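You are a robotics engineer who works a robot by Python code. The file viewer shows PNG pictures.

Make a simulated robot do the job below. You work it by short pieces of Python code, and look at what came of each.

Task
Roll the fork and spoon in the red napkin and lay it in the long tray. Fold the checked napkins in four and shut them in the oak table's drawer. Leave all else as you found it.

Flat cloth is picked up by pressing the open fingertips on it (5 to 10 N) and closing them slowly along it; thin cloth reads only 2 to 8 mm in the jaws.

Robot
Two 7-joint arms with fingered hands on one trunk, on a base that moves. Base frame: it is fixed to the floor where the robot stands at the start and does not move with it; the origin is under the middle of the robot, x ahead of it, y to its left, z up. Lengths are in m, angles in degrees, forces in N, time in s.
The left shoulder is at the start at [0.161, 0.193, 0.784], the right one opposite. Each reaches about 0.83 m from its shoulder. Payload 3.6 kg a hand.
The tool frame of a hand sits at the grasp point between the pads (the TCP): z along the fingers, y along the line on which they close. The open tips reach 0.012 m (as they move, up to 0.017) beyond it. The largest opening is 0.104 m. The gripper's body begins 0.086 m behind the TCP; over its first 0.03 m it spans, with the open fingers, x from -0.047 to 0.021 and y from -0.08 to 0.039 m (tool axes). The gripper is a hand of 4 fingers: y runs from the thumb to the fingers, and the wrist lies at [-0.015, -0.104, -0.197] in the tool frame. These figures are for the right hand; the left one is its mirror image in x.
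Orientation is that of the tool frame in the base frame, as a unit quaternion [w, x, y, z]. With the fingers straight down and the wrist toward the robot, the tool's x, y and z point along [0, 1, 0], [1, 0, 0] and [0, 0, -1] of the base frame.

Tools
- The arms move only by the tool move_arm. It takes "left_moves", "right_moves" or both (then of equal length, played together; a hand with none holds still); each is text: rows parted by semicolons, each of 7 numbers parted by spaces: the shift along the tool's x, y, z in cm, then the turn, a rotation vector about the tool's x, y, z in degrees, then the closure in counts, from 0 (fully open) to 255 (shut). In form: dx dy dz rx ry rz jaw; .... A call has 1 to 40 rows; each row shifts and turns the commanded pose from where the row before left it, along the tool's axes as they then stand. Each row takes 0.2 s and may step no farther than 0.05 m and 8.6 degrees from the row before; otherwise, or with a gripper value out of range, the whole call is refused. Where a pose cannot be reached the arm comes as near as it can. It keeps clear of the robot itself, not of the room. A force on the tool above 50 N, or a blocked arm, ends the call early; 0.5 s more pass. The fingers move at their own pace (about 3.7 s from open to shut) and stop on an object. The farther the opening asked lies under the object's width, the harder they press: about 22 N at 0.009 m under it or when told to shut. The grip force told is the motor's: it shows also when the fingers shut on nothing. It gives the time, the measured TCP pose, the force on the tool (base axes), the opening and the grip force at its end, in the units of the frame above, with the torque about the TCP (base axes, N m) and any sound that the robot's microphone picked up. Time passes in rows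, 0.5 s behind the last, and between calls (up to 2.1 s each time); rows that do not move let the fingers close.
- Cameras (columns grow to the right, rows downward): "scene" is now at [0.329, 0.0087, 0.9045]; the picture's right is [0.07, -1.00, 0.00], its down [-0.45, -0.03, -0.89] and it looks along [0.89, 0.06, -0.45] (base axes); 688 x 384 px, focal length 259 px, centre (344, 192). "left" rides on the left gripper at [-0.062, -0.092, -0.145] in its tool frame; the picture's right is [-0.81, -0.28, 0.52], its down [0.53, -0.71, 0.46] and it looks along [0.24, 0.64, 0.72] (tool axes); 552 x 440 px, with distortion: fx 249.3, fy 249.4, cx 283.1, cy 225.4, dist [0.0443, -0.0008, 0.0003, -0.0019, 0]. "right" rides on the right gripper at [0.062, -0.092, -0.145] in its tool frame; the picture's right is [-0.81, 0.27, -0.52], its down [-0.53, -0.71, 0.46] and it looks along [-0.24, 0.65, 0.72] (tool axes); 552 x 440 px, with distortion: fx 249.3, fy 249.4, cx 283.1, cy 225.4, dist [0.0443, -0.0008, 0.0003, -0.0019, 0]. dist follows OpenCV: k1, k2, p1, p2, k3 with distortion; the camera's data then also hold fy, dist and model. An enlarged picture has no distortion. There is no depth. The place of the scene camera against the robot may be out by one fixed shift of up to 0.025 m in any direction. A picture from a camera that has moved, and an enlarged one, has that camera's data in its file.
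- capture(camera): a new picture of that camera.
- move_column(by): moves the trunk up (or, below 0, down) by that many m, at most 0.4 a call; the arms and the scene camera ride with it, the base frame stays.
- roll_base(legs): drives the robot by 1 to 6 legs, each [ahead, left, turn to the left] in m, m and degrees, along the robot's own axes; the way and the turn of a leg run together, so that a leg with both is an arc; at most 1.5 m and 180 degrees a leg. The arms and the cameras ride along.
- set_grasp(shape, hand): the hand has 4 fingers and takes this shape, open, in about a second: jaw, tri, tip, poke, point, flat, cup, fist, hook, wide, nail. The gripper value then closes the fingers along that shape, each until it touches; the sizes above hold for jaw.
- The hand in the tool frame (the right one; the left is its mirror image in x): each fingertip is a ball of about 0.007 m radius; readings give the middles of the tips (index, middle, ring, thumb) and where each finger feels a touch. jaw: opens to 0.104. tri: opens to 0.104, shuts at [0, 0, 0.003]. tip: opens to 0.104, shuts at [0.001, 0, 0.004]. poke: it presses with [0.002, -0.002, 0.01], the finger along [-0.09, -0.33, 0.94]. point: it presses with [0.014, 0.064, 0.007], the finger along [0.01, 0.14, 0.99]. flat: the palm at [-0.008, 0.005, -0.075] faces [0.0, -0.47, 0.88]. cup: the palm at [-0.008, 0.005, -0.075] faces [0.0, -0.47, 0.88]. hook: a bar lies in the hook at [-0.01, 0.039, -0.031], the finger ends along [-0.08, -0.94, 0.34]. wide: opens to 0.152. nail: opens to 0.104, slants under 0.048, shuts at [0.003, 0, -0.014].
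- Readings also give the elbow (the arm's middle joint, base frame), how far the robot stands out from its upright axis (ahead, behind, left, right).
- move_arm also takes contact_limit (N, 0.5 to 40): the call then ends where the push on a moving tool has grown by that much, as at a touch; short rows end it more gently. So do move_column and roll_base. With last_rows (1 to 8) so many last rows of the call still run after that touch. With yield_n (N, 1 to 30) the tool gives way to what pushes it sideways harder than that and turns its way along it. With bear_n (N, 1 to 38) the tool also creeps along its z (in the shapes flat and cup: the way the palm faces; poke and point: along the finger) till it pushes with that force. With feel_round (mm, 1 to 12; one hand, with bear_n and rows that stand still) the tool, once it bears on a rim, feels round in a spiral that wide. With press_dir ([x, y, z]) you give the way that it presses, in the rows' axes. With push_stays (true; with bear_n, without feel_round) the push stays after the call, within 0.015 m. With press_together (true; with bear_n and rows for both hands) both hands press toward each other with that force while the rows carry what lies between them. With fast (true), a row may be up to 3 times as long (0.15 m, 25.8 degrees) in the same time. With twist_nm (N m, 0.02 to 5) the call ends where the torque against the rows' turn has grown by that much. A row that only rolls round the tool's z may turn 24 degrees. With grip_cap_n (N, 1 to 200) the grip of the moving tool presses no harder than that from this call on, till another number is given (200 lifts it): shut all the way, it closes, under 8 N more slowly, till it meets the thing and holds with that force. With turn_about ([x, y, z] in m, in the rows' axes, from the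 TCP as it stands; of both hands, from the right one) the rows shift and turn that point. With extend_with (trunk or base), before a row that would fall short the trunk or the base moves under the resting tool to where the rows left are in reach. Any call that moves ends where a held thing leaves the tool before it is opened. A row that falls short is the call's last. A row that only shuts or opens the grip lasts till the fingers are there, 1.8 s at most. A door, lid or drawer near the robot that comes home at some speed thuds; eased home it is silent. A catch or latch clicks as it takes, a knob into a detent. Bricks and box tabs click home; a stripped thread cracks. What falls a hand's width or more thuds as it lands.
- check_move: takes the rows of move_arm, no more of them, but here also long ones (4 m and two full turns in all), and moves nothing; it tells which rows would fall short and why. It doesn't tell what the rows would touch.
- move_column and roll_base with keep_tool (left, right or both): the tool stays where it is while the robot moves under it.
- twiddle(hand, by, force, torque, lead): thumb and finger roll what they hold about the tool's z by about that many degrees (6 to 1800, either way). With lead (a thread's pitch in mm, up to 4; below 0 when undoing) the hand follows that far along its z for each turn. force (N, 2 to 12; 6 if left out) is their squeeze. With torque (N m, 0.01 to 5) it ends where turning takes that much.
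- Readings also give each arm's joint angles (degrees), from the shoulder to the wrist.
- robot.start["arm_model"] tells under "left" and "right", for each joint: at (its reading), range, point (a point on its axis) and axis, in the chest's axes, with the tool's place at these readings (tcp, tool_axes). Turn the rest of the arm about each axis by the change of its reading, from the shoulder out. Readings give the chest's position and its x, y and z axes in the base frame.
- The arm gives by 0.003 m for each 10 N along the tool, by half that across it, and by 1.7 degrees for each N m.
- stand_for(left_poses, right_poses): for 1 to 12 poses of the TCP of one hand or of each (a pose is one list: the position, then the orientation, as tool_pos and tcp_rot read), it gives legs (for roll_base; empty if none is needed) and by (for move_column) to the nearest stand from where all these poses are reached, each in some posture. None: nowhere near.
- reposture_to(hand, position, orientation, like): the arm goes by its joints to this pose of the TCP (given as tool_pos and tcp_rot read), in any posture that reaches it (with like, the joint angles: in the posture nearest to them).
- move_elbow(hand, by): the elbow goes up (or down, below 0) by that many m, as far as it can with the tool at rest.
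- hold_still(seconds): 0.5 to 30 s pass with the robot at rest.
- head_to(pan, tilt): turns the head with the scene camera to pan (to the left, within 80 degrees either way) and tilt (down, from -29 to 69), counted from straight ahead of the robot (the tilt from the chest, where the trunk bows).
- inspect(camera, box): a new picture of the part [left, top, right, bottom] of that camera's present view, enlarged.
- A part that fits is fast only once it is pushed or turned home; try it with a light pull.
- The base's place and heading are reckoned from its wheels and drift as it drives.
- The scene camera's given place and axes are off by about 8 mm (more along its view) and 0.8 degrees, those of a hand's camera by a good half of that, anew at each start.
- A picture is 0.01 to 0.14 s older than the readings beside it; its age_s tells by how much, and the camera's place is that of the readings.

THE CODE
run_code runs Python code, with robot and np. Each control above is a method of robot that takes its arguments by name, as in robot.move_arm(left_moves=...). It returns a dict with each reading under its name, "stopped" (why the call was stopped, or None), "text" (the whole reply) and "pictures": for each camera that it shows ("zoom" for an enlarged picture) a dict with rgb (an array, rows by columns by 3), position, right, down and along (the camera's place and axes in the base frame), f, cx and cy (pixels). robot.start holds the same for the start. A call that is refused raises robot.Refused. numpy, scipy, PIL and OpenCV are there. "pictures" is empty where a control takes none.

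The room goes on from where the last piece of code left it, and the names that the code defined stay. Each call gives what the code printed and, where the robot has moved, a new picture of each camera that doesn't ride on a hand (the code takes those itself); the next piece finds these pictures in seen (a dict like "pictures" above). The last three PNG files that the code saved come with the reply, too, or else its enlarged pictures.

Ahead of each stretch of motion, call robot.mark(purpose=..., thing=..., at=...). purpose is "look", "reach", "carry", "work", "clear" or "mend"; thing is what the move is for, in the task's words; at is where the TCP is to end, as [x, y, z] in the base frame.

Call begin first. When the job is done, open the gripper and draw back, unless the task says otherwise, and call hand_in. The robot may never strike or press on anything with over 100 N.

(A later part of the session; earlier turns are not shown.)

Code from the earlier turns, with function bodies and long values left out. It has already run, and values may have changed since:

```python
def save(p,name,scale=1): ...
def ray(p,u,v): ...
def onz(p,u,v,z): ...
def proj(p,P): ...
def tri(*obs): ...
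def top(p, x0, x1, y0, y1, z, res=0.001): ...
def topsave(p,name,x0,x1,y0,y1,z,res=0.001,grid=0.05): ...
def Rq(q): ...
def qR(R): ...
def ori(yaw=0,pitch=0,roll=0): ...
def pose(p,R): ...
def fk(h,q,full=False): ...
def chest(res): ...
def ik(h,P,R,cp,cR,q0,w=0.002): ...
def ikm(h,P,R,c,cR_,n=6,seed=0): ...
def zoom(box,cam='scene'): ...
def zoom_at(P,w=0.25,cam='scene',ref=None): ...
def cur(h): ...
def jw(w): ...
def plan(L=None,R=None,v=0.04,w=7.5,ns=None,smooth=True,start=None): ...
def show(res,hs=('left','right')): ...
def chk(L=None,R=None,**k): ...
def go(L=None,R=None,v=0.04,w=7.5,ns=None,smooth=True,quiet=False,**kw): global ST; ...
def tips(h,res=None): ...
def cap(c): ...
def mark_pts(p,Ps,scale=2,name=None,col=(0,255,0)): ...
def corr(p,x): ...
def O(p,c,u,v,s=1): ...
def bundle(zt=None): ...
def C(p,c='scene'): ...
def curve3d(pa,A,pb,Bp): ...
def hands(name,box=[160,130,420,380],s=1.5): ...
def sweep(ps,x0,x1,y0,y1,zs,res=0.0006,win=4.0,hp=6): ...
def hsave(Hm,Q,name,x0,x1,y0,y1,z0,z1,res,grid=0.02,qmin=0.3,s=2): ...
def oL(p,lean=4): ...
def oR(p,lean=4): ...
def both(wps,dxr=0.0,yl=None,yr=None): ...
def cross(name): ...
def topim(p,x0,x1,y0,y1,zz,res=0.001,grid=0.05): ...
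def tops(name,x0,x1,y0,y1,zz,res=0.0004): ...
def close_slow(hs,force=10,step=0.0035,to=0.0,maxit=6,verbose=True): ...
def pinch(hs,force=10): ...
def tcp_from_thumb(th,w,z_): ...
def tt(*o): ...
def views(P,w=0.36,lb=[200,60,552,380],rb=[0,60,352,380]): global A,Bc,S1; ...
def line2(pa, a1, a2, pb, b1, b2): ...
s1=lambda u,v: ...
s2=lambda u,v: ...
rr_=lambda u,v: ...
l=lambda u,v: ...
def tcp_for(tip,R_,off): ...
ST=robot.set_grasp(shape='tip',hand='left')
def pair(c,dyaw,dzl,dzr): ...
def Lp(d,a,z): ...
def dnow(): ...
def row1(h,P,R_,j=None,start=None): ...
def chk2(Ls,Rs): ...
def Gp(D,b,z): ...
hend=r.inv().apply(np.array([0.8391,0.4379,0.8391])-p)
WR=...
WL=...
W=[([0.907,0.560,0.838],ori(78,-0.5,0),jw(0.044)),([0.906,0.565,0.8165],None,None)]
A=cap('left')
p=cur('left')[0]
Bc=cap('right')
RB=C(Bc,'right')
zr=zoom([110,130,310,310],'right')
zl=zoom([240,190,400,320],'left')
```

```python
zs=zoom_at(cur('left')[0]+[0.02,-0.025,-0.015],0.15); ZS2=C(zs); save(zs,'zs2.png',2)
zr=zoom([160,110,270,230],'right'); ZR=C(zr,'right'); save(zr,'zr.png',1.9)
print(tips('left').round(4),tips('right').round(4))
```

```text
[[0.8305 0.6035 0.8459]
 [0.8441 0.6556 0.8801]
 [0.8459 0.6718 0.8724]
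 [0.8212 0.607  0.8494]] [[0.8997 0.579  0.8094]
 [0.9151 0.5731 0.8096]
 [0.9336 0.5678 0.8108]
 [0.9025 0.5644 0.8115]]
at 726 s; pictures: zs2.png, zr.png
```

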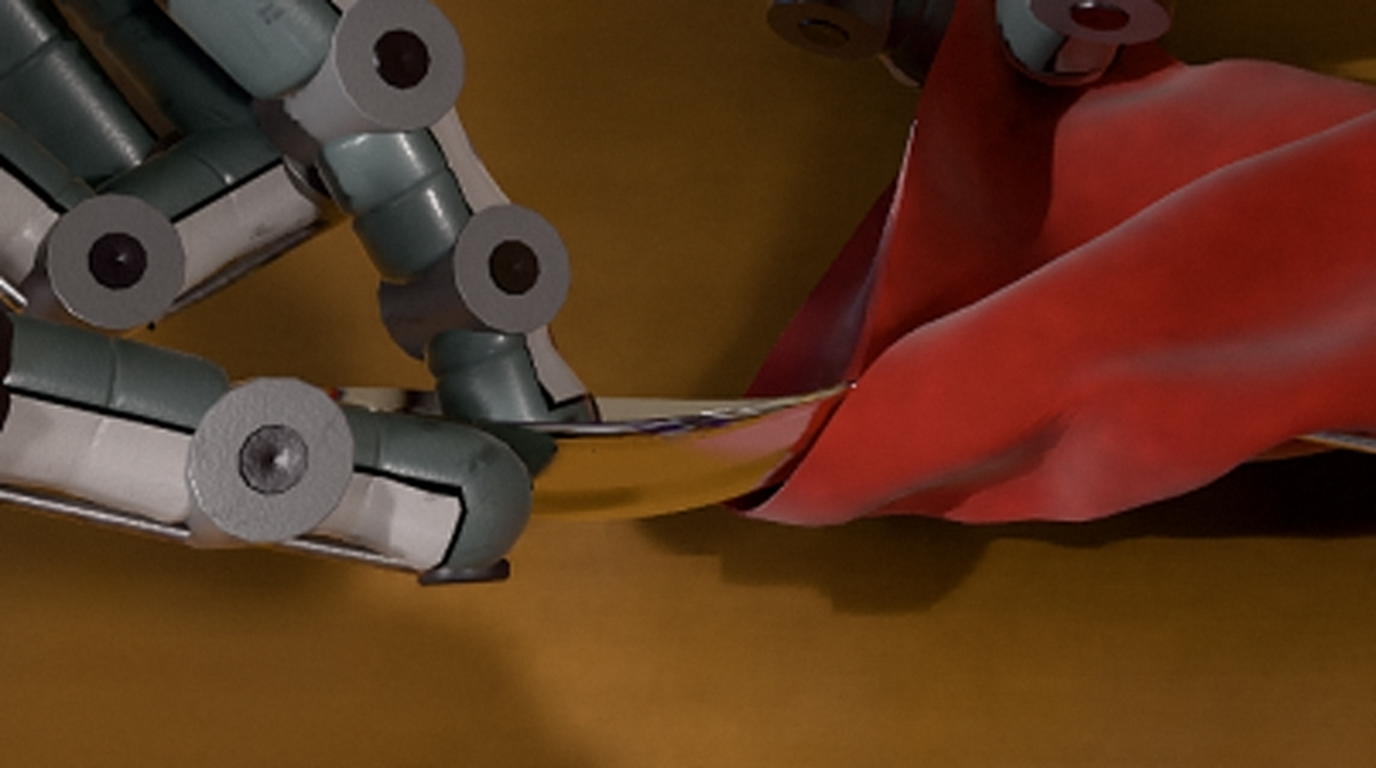

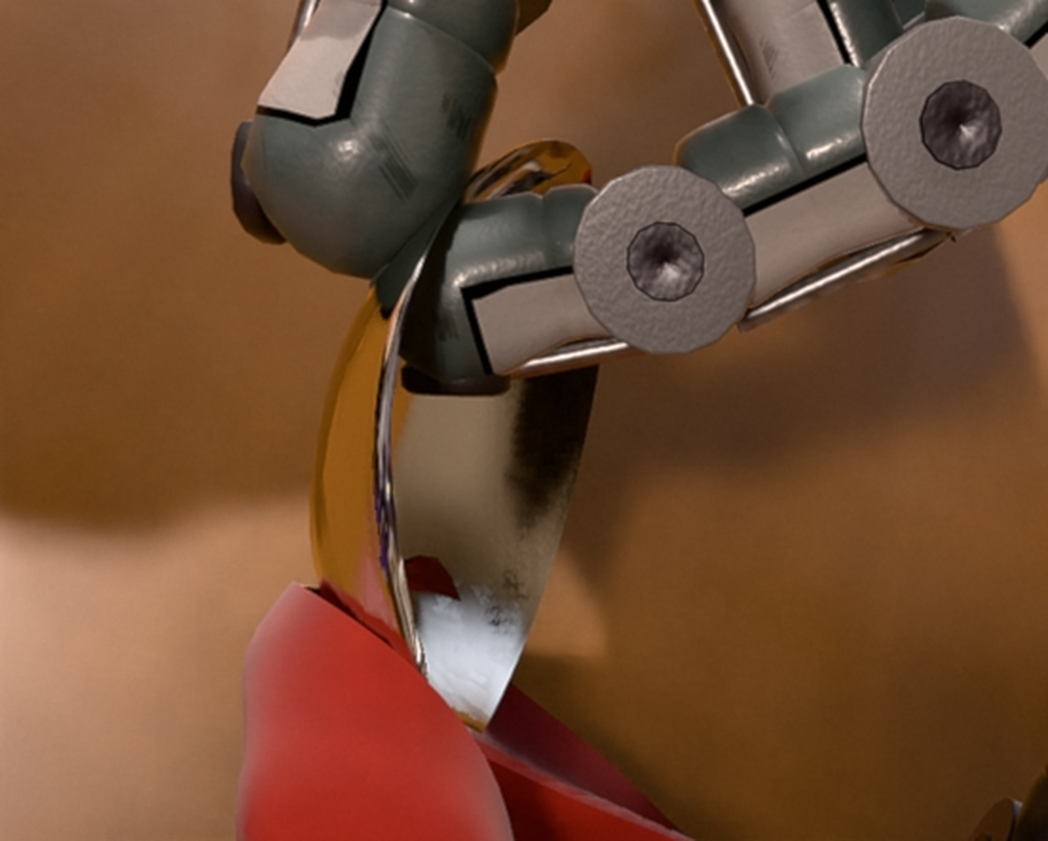

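```python
p=cur('left')[0]
go(L=[(p+[0.008,0.012,0.004],None,None),(p+[0.014,0.030,0.008],None,None),(p+[0.013,0.048,0.012],None,None)],ns=[3,7,10],contact_limit=4)
print(ST['left_fingertips'],ST['left_finger_force'],ST['right_force'])
Bc=cap('right'); RB=C(Bc,'right')
zr=zoom_at(cur('left')[0]+[0.015,-0.03,-0.02],0.12,'right',Bc); save(zr,'zr.png',1.8)
zs=zoom_at(cur('left')[0]+[0.02,-0.035,-0.015],0.17); ZS2=C(zs); save(zs,'zs2.png',1.8)
```

```text
t 728.7 stopped: stopped in row 13 (left hand): the force on the tool changed by as much as was asked; the commanded pose now lies on the row's line, as far along as the tool got
left [0.84, 0.6401, 0.8559] ypr [-19.7  -8.  -49.5] F [1.2, 0.1, -0.9] w 0.0041 g 19.5 q [26, 38, -4, 75, 92, -75, -15]
  > left_touch: [[-0.0015, 0.0041, 0.0049], -, -, [-0.0017, 0.0029, 0.0024]]
  > left joints allow a turn about the tool's z of: [50.0, -150.0]
  > stops so far: 1, the hardest at 62 N
  > stopped in row 13 (left hand): the force on the tool changed by as much as was asked; the commanded pose now lies on the row's line, as far along as the tool got
[[-0.0012, 0.0074, 0.0033], [0.0085, -0.0019, -0.059], [0.025, -0.0046, -0.0658], [-0.0027, -0.003, 0.0018]] 19.5 [-1.2, 0.2, 0.8]
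at 729 s; pictures: scene, zr.png, zs2.png
```

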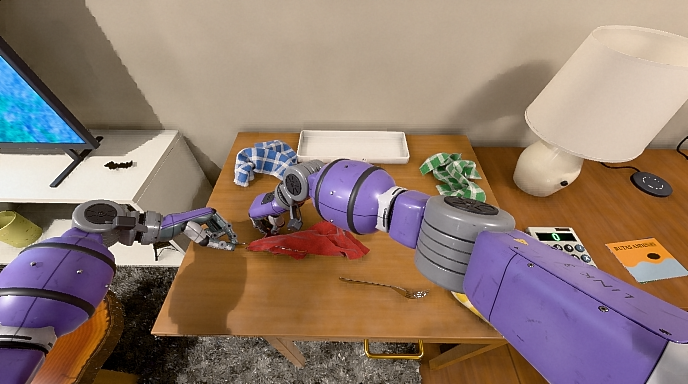

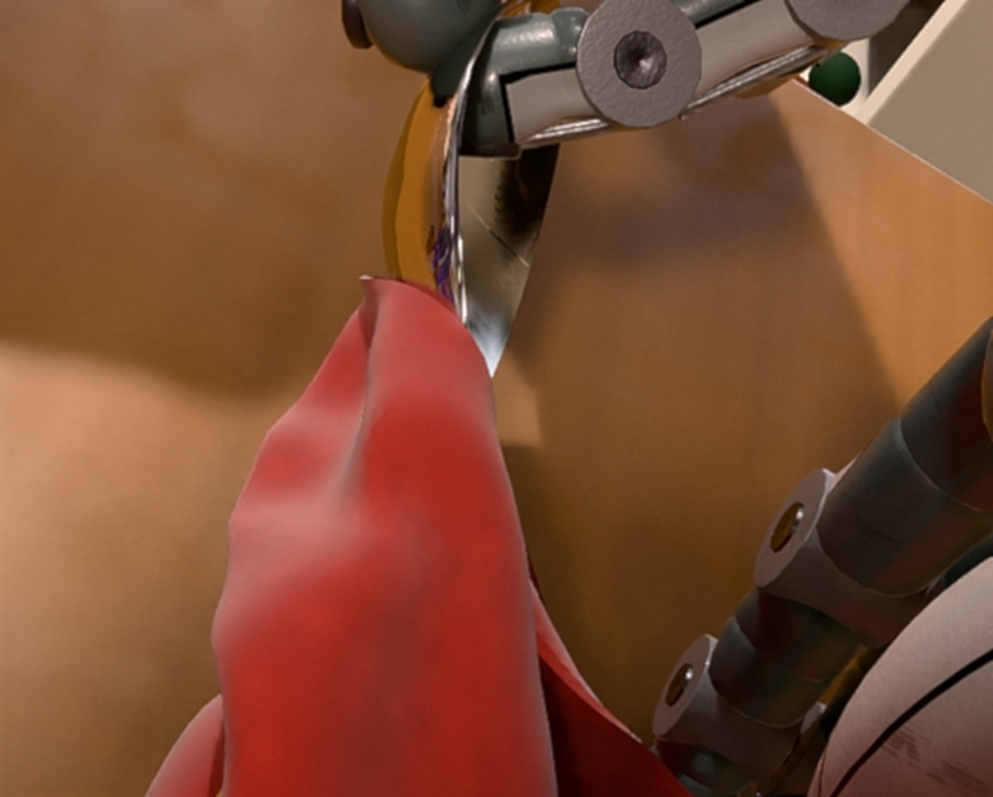

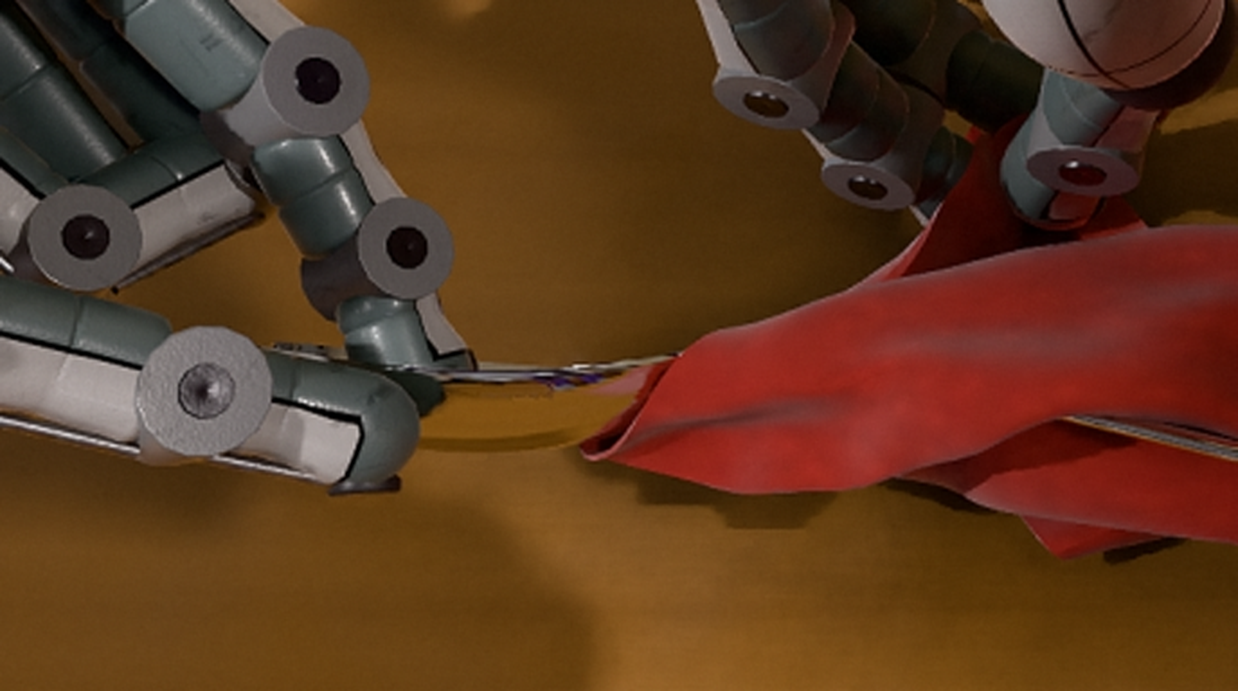

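```python
robot.mark(purpose='mend',thing='spoon',at=[0.86,0.44,0.90])
pl=cur('left')[0]
WL=[(pl+[0.006,-0.006,0],None,None),(None,None,None),(None,None,None),([0.85,0.625,0.862],ori(-16,-20,-50),None),([0.855,0.62,0.866],ori(-12,-30,-50),None)]
WR=[([0.9057,0.5668,0.8145],None,None),(None,None,jw(0.03)),([0.915,0.55,0.865],ori(70,0,0),None),([0.90,0.47,0.905],ori(35,0,5),None),([0.865,0.44,0.90],ori(5,0,10),None)]
chk(L=WL,R=WR,ns=[2,5,3,5,5])
go(L=WL,R=WR,ns=[2,5,3,5,5])
print(ST['left_fingertips'])
Bc=cap('right'); RB=C(Bc,'right'); save(Bc,'r.png',1.7)
A=cap('left'); LA=C(A,'left'); save(A,'l.png',1.7)
zs=zoom([220,200,350,290],'scene'); ZS=C(zs); save(zs,'zs.png',1.8)
```

```text
20 rows; every row is in reach
left fingertips at the last pose, as now bent (base frame): [[0.86, 0.615, 0.861], [0.879, 0.666, 0.895], [0.875, 0.683, 0.889], [0.851, 0.617, 0.869]]
right fingertips at the last pose, as now bent (base frame): [[0.874, 0.447, 0.898], [0.873, 0.43, 0.896], [0.873, 0.413, 0.895], [0.863, 0.441, 0.9]]
t 734.2 stopped: None
left [0.8537, 0.6198, 0.8661] ypr [-12.2 -30.  -49.8] F [0.1, 1.1, -0.2] w 0.0041 g 20.5 q [35, 39, -14, 75, 82, -81, 14]
right [0.8648, 0.4398, 0.8995] ypr [ 4.7 -0.1 10.2] F [-0.2, -0.3, -0.2] w 0.0288 g 0.1 q [63, 22, -76, 108, 18, -79, 78]
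  > left_touch: [[-0.0012, 0.0038, 0.0029], -, -, [-0.0017, 0.0021, 0.0023]]
  > left joints allow a turn about the tool's z of: [50.0, -110.0]
  > right joints allow a turn about the tool's z of: [110.0, -60.0]
  > stops so far: 1, the hardest at 62 N
[[-0.0012, 0.0074, 0.0033], [0.0085, -0.0019, -0.059], [0.025, -0.0046, -0.0658], [-0.0027, -0.003, 0.0018]]
at 734 s; pictures: scene, r.png, l.png, zs.png
```

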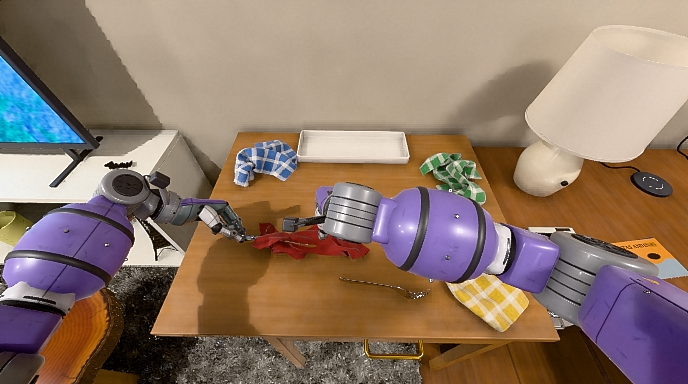

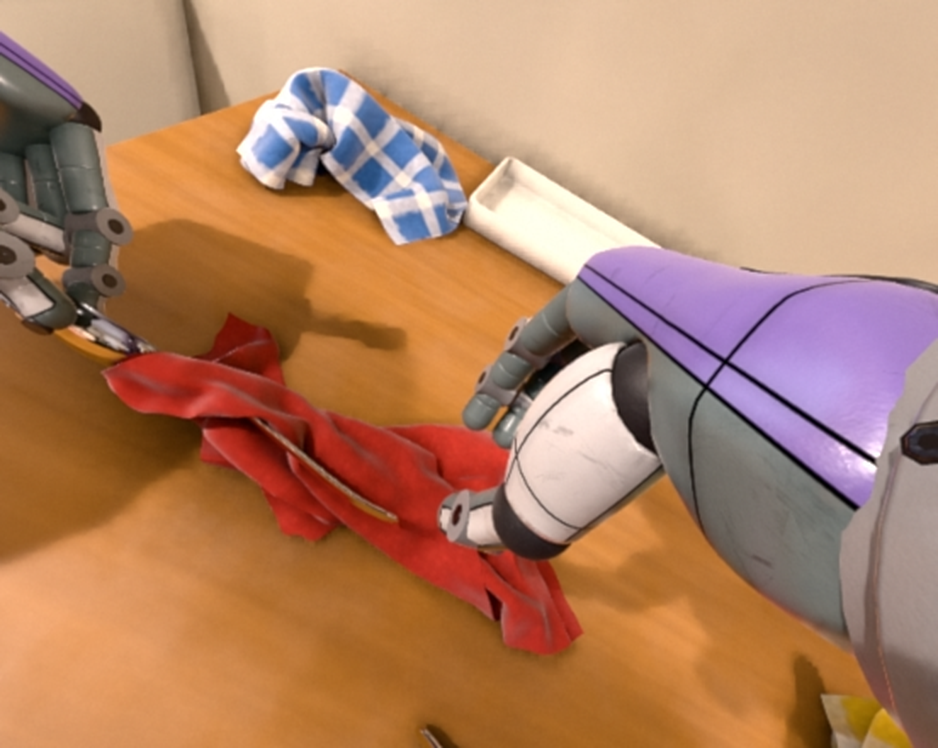

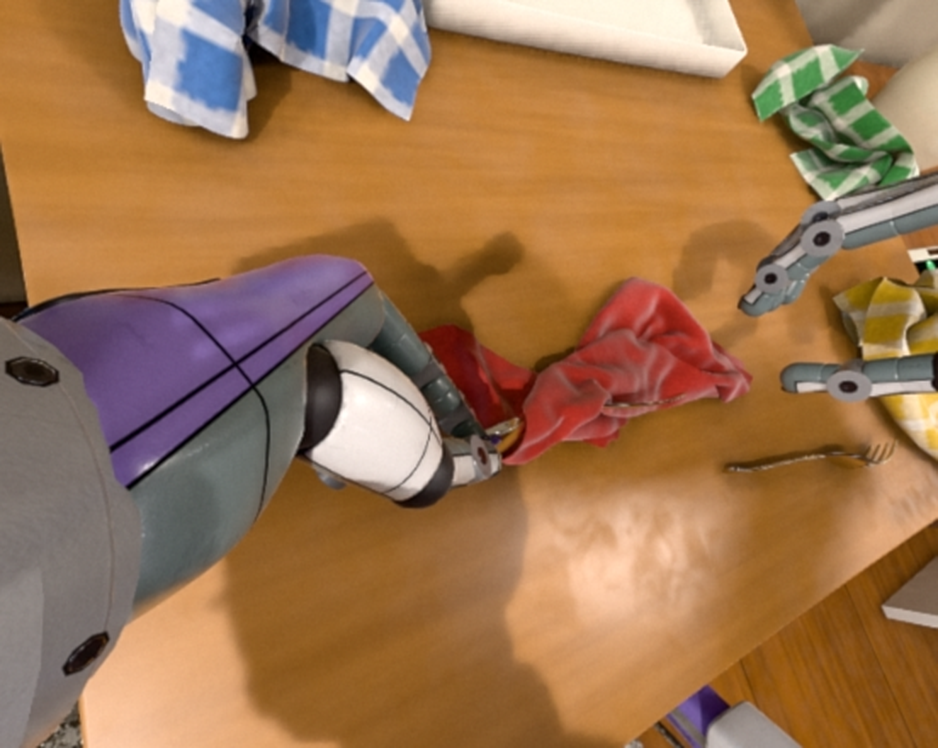

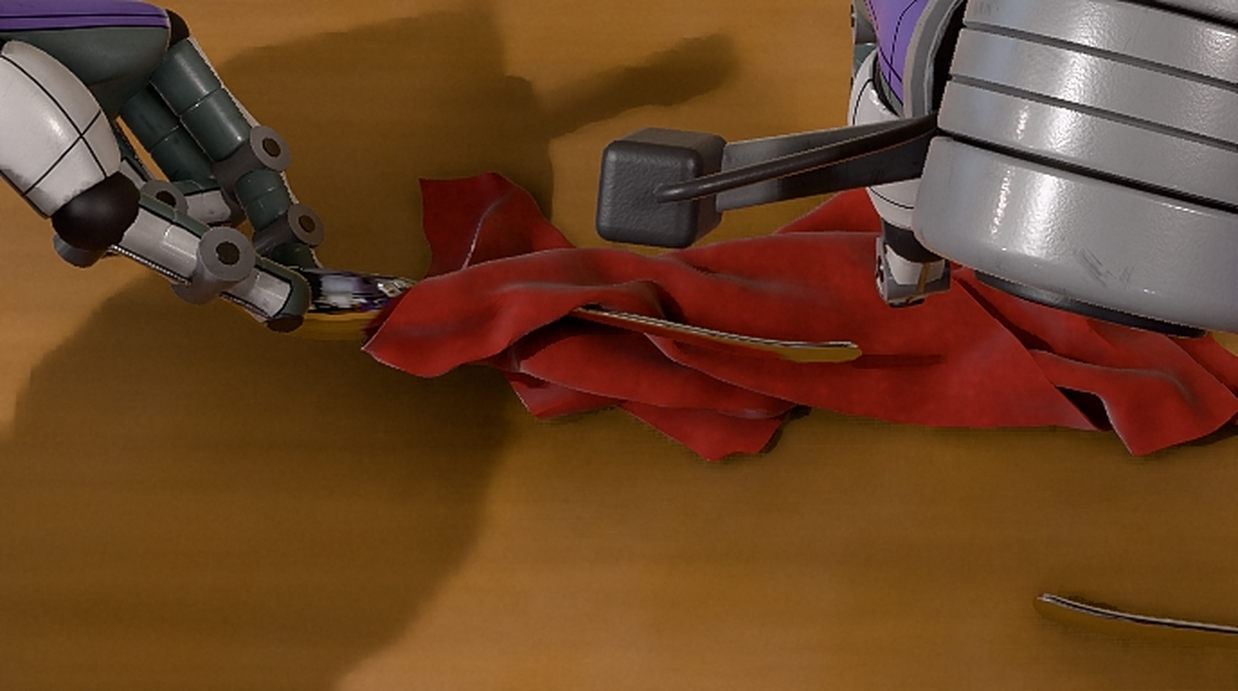

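```python
print('end',tt((ZS,860/1.8,350/1.8),(RB,398/1.7,519/1.7),(LA,687/1.7,402/1.7)))
print('line',line2(ZS,(600/1.8,309/1.8),(800/1.8,344/1.8),RB,(262/1.7,424/1.7),(360/1.7,499/1.7)))
zr=zoom([120,220,260,330],'right'); ZR=C(zr,'right'); save(zr,'zr.png',1.8)
zs=zoom([275,228,330,258],'scene'); ZS2=C(zs); save(zs,'zs2.png',1.8)
```

```text
end ([0.8476, 0.4553, 0.8421], [0.0015, 0.0023, 0.0038])
line [[0.8542 0.5295 0.8573]
 [0.8456 0.4711 0.8524]]
at 734 s; pictures: zr.png, zs2.png
```

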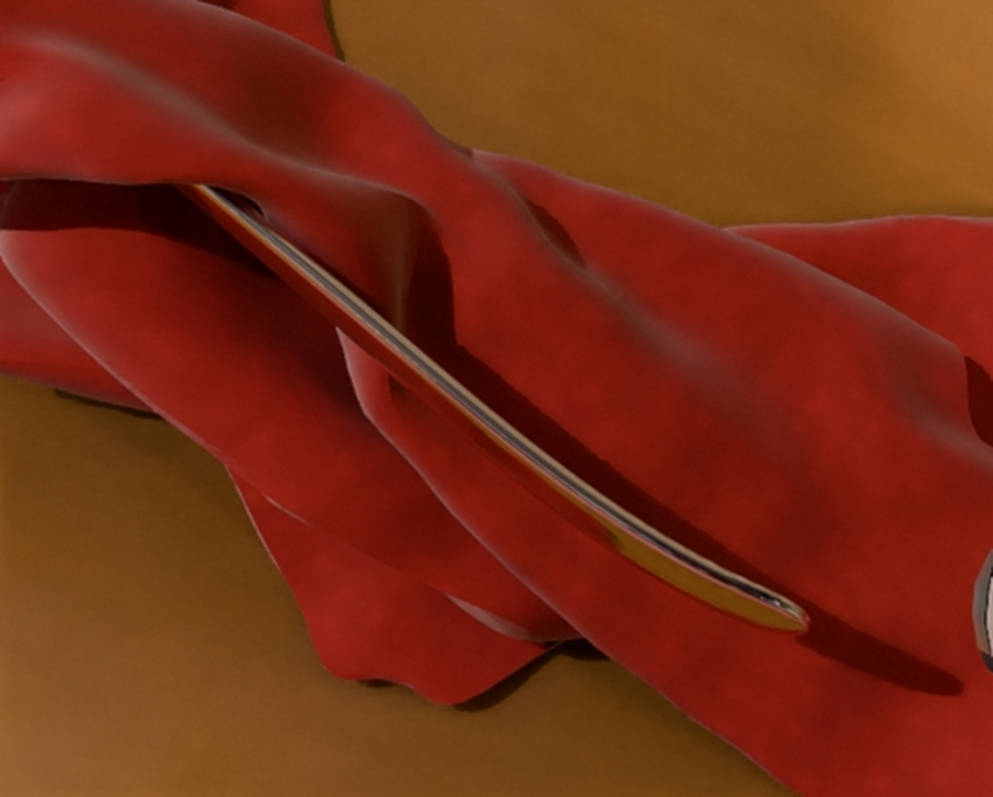

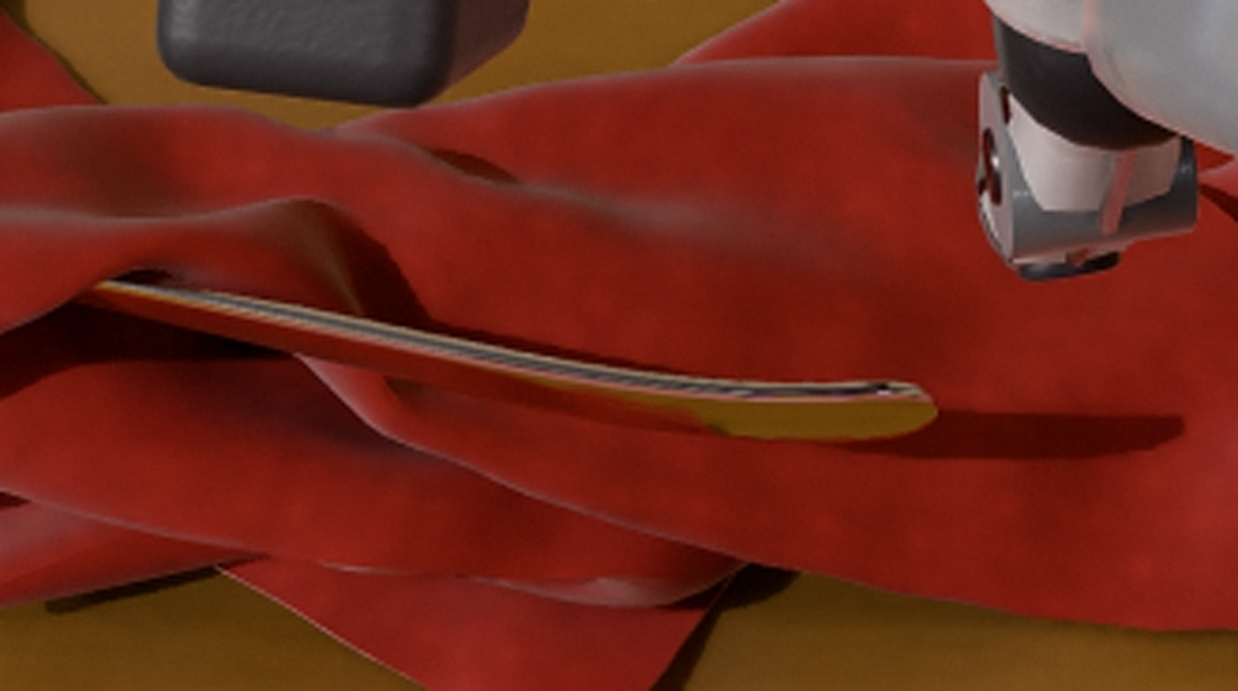

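```python
W=[([0.849,0.480,0.875],ori(-8,1,5),jw(0.018)),([0.8478,0.486,0.8492],None,None)]
robot.mark(purpose='mend',thing='spoon',at=W[-1][0])
chk(R=W,ns=[5,4])
go(R=W,ns=[5,4],contact_limit=3)
zs=zoom([275,228,330,258],'scene'); 
zr=zoom([170,210,310,320],'right'); save(zr,'zr0.png',1.5)
go(R=[(None,None,255),(None,None)],ns=[3,3],grip_cap_n=22,smooth=False)
print(ST['right_fingertips'],ST['left_force'],ST['left_fingertips'])
zr=zoom([170,210,310,320],'right'); save(zr,'zr.png',1.5)
A=cap('left'); LA=C(A,'left'); save(A,'l.png',1.7)
```

```text
9 rows; every row is in reach
right fingertips at the last pose, as now bent (base frame): [[0.87, 0.49, 0.846], [0.868, 0.473, 0.845], [0.866, 0.456, 0.847], [0.825, 0.49, 0.846]]
t 737.7 stopped: None
right [0.8482, 0.4858, 0.8493] ypr [-7.7  0.9  4.7] F [0.0, -0.6, -0.4] w 0.0196 g 0.0 q [59, 7, -81, 94, 5, -89, 90]
  > left_touch: [[-0.0015, 0.004, 0.0031], -, -, [-0.0017, 0.002, 0.0016]]
  > right joints allow a turn about the tool's z of: [60.0, -80.0]
  > stops so far: 1, the hardest at 62 N
t 741.4 stopped: stopped in row 6 (right hand): the held thing left the tool; the commanded pose is now the measured one
right [0.8482, 0.4859, 0.8495] ypr [-7.7  0.9  4.7] F [0.0, -0.5, -0.2] w 0.0 g 20.1 q [59, 7, -81, 94, 5, -89, 90]
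  > left_mean force: [0.25, 1.03, -0.28]
  > left_touch: [[-0.0027, 0.0041, 0.0032], -, -, [-0.0022, 0.0017, 0.0023]]
  > right_mean force: [-0.01, -0.72, -0.32]
  > right joints allow a turn about the tool's z of: [60.0, -80.0]
  > stops so far: 1, the hardest at 62 N
  > stopped in row 6 (right hand): the held thing left the tool; the commanded pose is now the measured one
[[0.0089, -0.0004, 0.0024], [-0.0124, 0.0043, 0.0034], [-0.0281, 0.0029, -0.0006], [-0.0012, 0.0046, 0.0012]] [0.0, 1.0, -0.3] [[-0.0012, 0.0074, 0.0033], [0.0085, -0.0019, -0.059], [0.025, -0.0046, -0.0658], [-0.0027, -0.003, 0.0018]]
at 742 s; pictures: scene, zr0.png, zr.png, l.png
```

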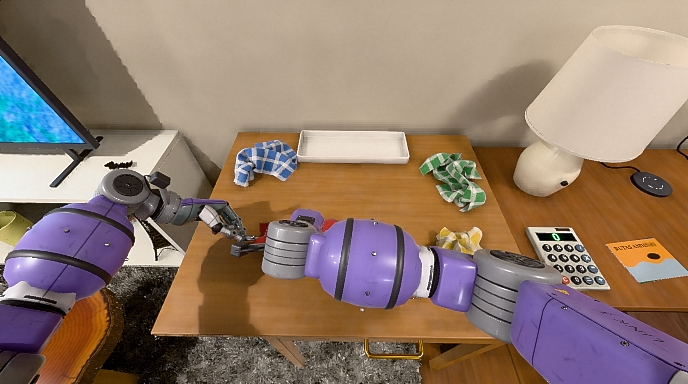

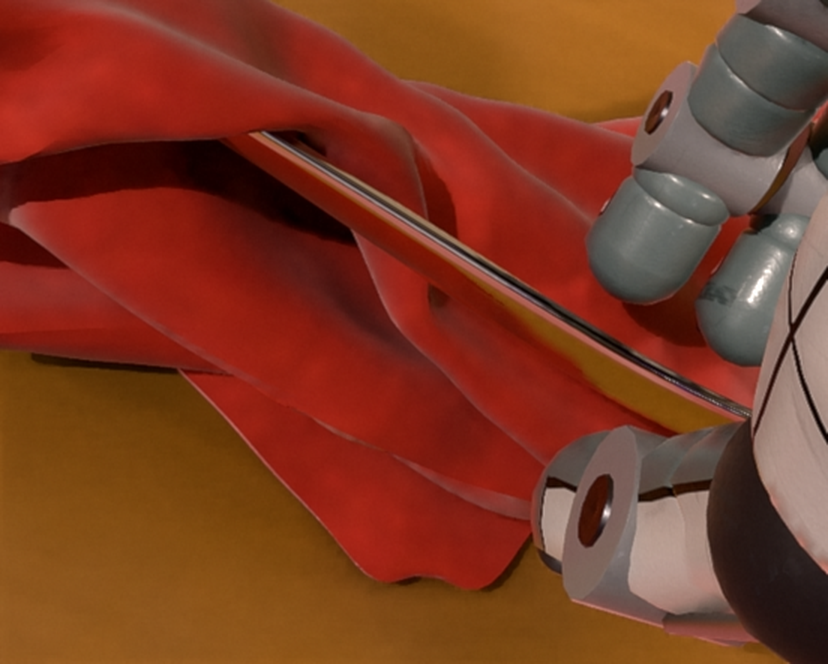

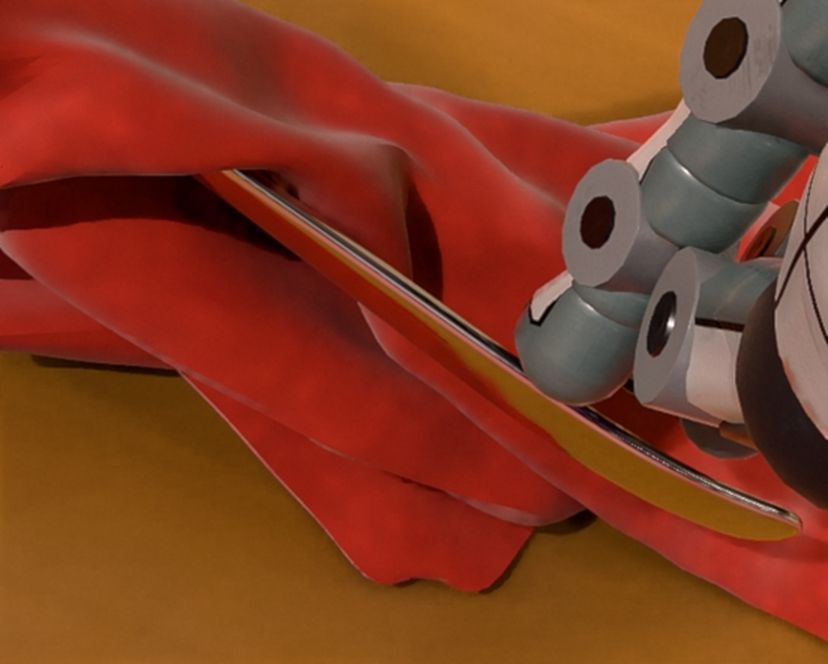

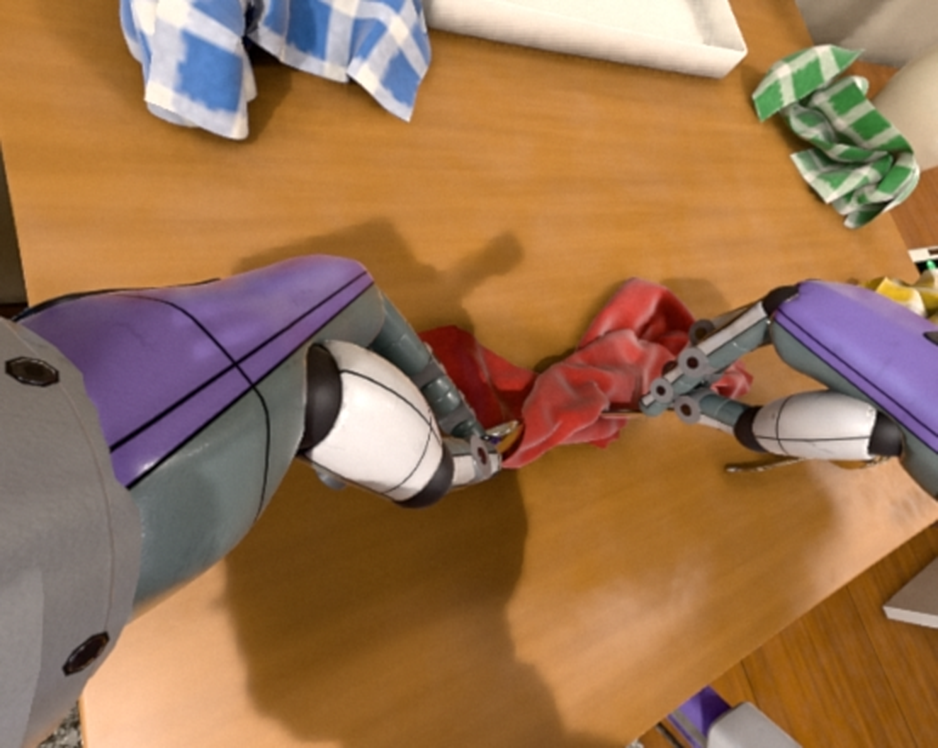

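```python
p=cur('right')[0]
go(R=[(p+[0,0,0.004],None,jw(0.022)),(None,None)],ns=[4,2],smooth=False,quiet=True)
print(ST['right_fingertips'],tips('right').round(4))
zr=zoom([170,210,320,330],'right'); ZR=C(zr,'right'); save(zr,'zr.png',1.7)
zl=zoom([330,190,450,285],'left'); ZL=C(zl,'left'); save(zl,'zl.png',1.7)
print(ZR['position'],ZL['position'])
```

```text
[[0.0076, 0.0181, 0.0048], [-0.0119, 0.0188, 0.0043], [-0.0286, 0.0181, 0.0002], [-0.0014, -0.0197, 0.0024]] [[0.867  0.4914 0.8498]
 [0.8652 0.472  0.8487]
 [0.8623 0.4553 0.8515]
 [0.8284 0.4873 0.8509]]
[0.7637 0.5422 0.9966] [0.8539 0.689  1.0355]
at 744 s; pictures: scene, zr.png, zl.png
```

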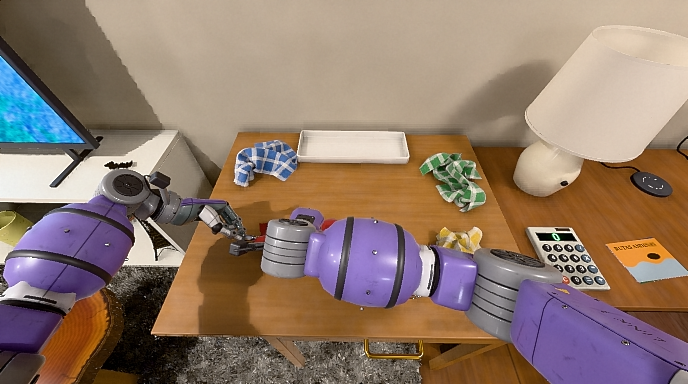

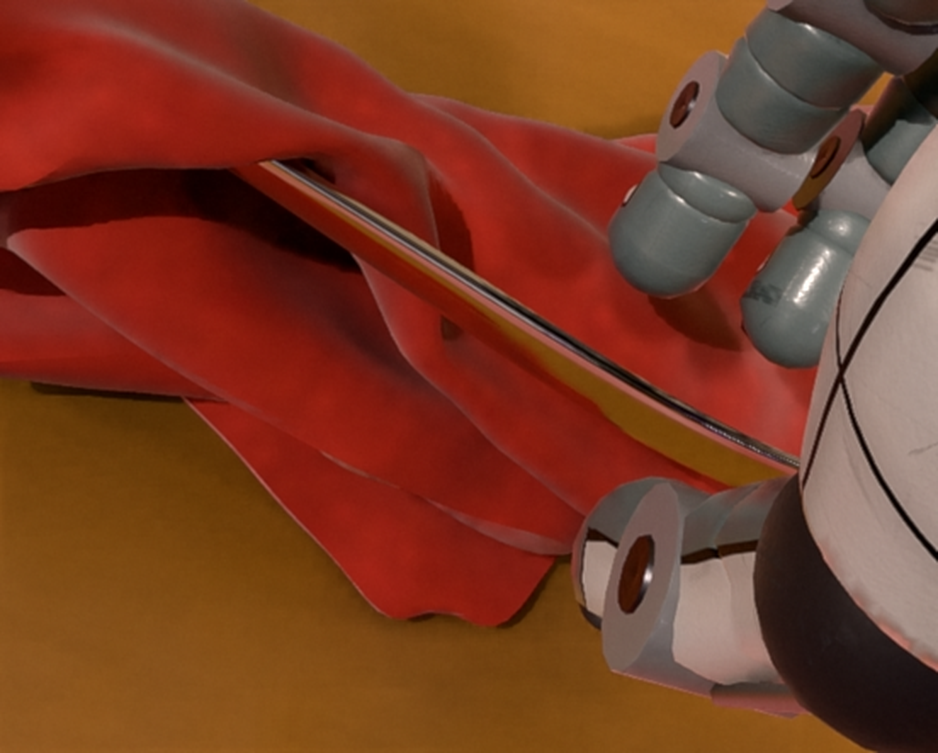

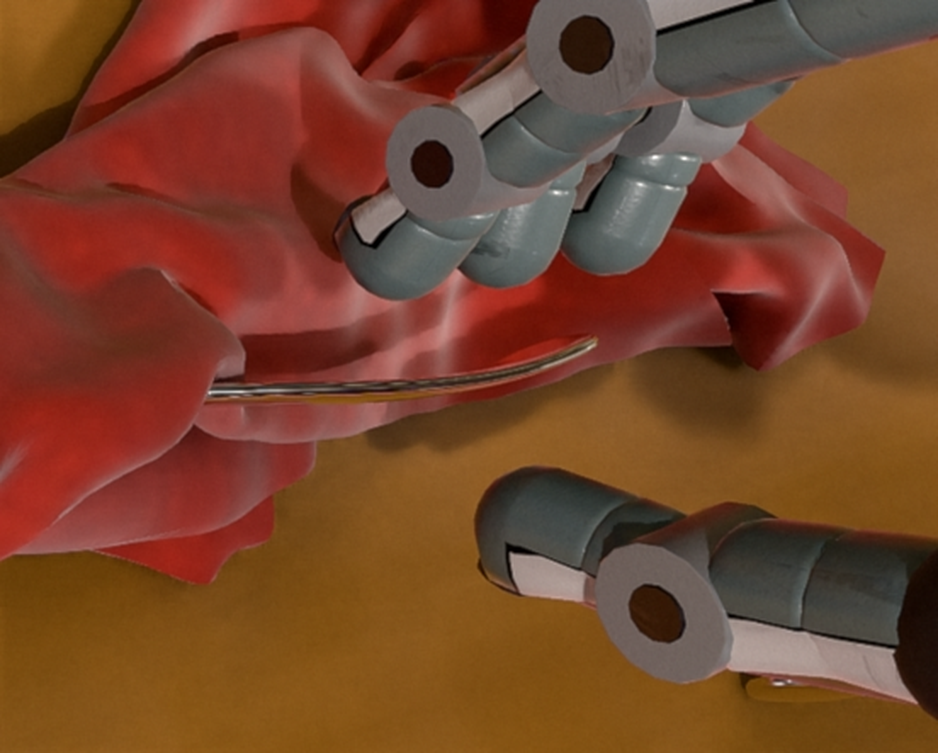

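```python
s=1.7
print('index',tt((ZL,398/s,245/s),(ZR,668/s,240/s)),'thumb',tt((ZL,535/s,525/s),(ZR,640/s,545/s)))
Rl=np.array([(268,160),(350,212),(450,268),(550,330),(650,392),(730,435),(797,465)])/s
for a in curve3d(ZL,[(220/s,391/s),(320/s,390/s),(420/s,385/s),(500/s,372/s)],ZR,Rl): print(a)
```

```text
index ([0.8674, 0.4899, 0.8488], [0.0004, 0.0004]) thumb ([0.8289, 0.4876, 0.8515], [0.0002, 0.0002])
(array([0.856 , 0.5254, 0.8481]), [0.0, 0.0])
(array([0.8525, 0.5119, 0.8497]), [0.0, 0.0])
(array([0.8494, 0.4948, 0.8484]), [0.0, 0.0])
(array([0.8478, 0.4785, 0.8463]), [0.0, 0.0])
at 744 s; pictures: none, as the robot has not moved
```

```python
go(R=[([0.8482,0.4850,0.8432],ori(-7,2,5),jw(0.016))],ns=[3],contact_limit=3)
go(R=[(None,None,255),(None,None)],ns=[3,3],grip_cap_n=16,smooth=False)
print(ST['right_fingertips'],ST['left_force'],ST['left_fingertips'])
zr=zoom([170,210,320,330],'right'); ZR=C(zr,'right'); save(zr,'zr.png',1.5)
zl=zoom([250,190,450,320],'left'); ZL=C(zl,'left'); save(zl,'zl.png',1.8)
```

```text
t 744.8 stopped: None
right [0.8487, 0.485, 0.8433] ypr [-7.1  2.1  4.9] F [-0.3, -0.8, -0.4] w 0.0174 g 0.1 q [58, 7, -82, 94, 3, -88, 90]
  > left_touch: [[-0.0019, 0.0046, 0.0021], -, -, [-0.0024, 0.0026, 0.0022]]
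  > right joints allow a turn about the tool's z of: [70.0, -80.0]
  > stops so far: 1, the hardest at 62 N
t 747.0 stopped: None
right [0.8487, 0.4849, 0.8433] ypr [-7.   2.1  4.9] F [-0.6, -0.6, -0.4] w 0.006 g 15.5 q [58, 7, -82, 94, 3, -88, 90]
  > left_mean force: [0.41, 0.93, -0.28]
  > left_touch: [[-0.0016, 0.004, 0.0031], -, -, [-0.0015, 0.0018, 0.0024]]
  > right_mean force: [-0.45, -0.74, -0.38]
  > right_touch: [[0.0069, 0.0019, 0.0028], [-0.011, 0.0005, 0.0019], [-0.0301, 0.0043, 0.0002], [-0.0009, -0.0013, 0.0009]]
  > right joints allow a turn about the tool's z of: [70.0, -80.0]
  > stops so far: 1, the hardest at 62 N
[[0.0053, 0.0059, 0.0038], [-0.0101, 0.0073, 0.003], [-0.0279, 0.009, -0.0002], [0.0008, -0.0072, 0.0014]] [0.5, 0.8, -0.3] [[-0.0012, 0.0074, 0.0033], [0.0085, -0.0019, -0.059], [0.025, -0.0046, -0.0658], [-0.003, -0.0033, 0.0018]]
at 747 s; pictures: scene, zr.png, zl.png
```

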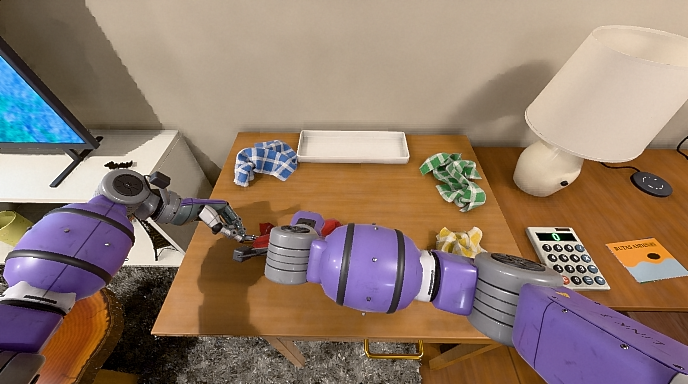

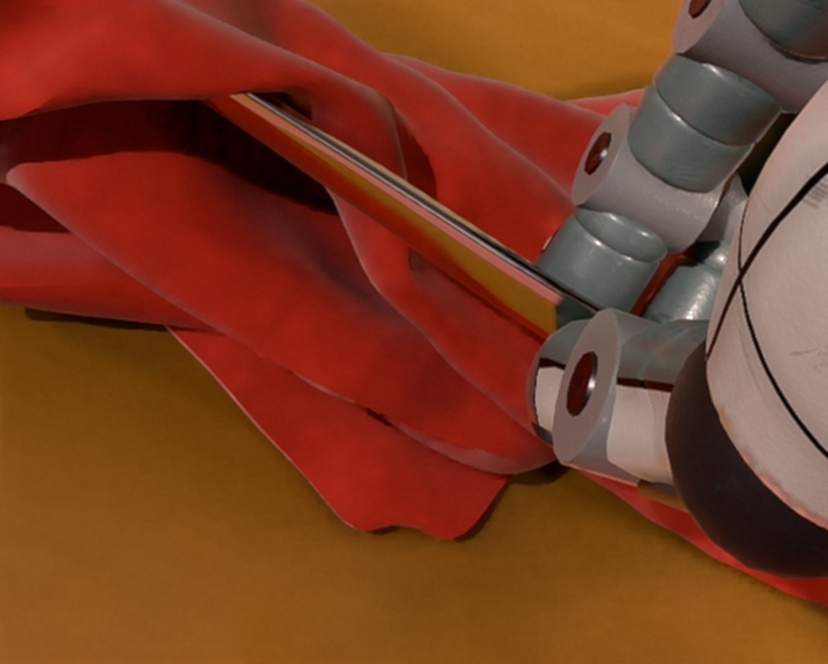

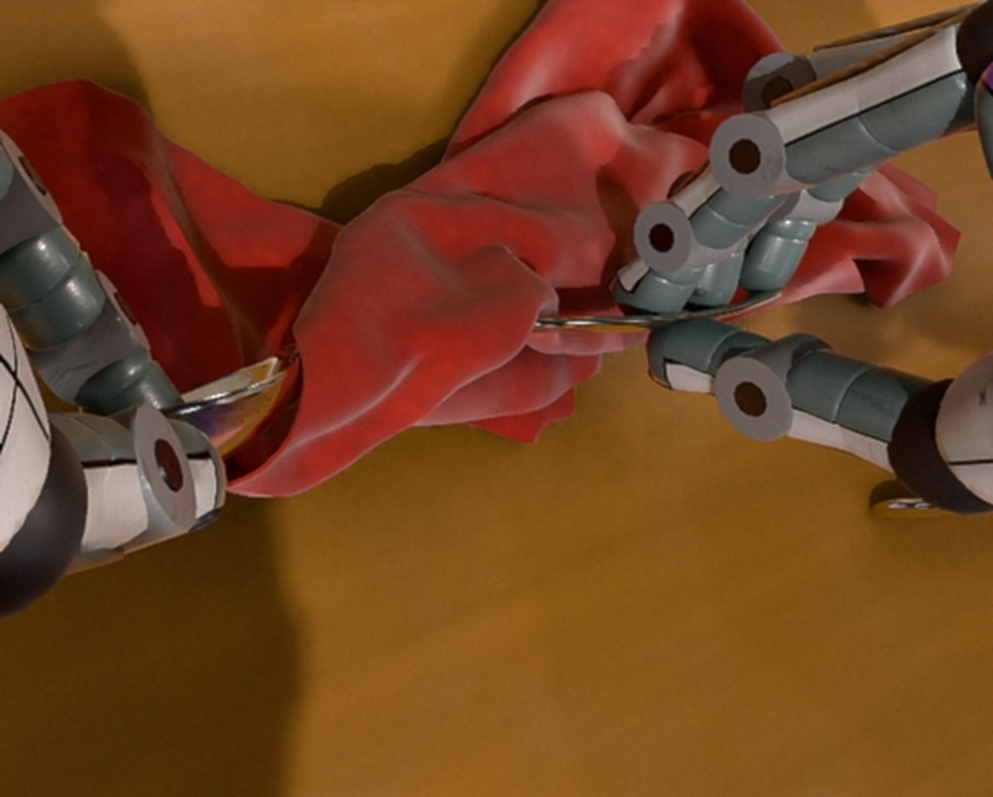

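```python
p=cur('left')[0]
go(L=[(None,None,jw(0.026)),(p+[0.0,0.025,0.012],ori(-8,-22,-48),None),(p+[0.0,0.04,0.004],ori(-2,-8,-45),None)],ns=[5,3,3],smooth=False)
print(ST['right_fingertips'],ST['right_finger_force'])
zl=zoom([260,190,420,310],'left'); ZL=C(zl,'left'); save(zl,'zl.png',1.8)
zr=zoom([0,170,170,310],'right'); ZR=C(zr,'right'); save(zr,'zr.png',1.8)
zs=zoom([222,215,282,262],'scene'); ZS=C(zs); save(zs,'zs.png',1.8)
```

```text
t 750.7 stopped: None
left [0.8543, 0.6603, 0.8705] ypr [ -1.9  -7.9 -45. ] F [0.4, 0.8, 0.7] w 0.0272 g 0.1 q [16, 41, 2, 89, 84, -61, 3]
  > right_touch: [[0.008, 0.0013, 0.0034], [-0.0112, 0.001, 0.002], [-0.0279, 0.0029, -0.0014], [0.0003, -0.0007, 0.0018]]
  > left joints allow a turn about the tool's z of: [80.0, -160.0]
  > stops so far: 1, the hardest at 62 N
[[0.0071, 0.0069, 0.0022], [-0.0111, 0.0061, 0.0022], [-0.0266, 0.0086, 0.0002], [0.0013, -0.0058, 0.002]] 16.0
at 751 s; pictures: scene, zl.png, zr.png, zs.png
```

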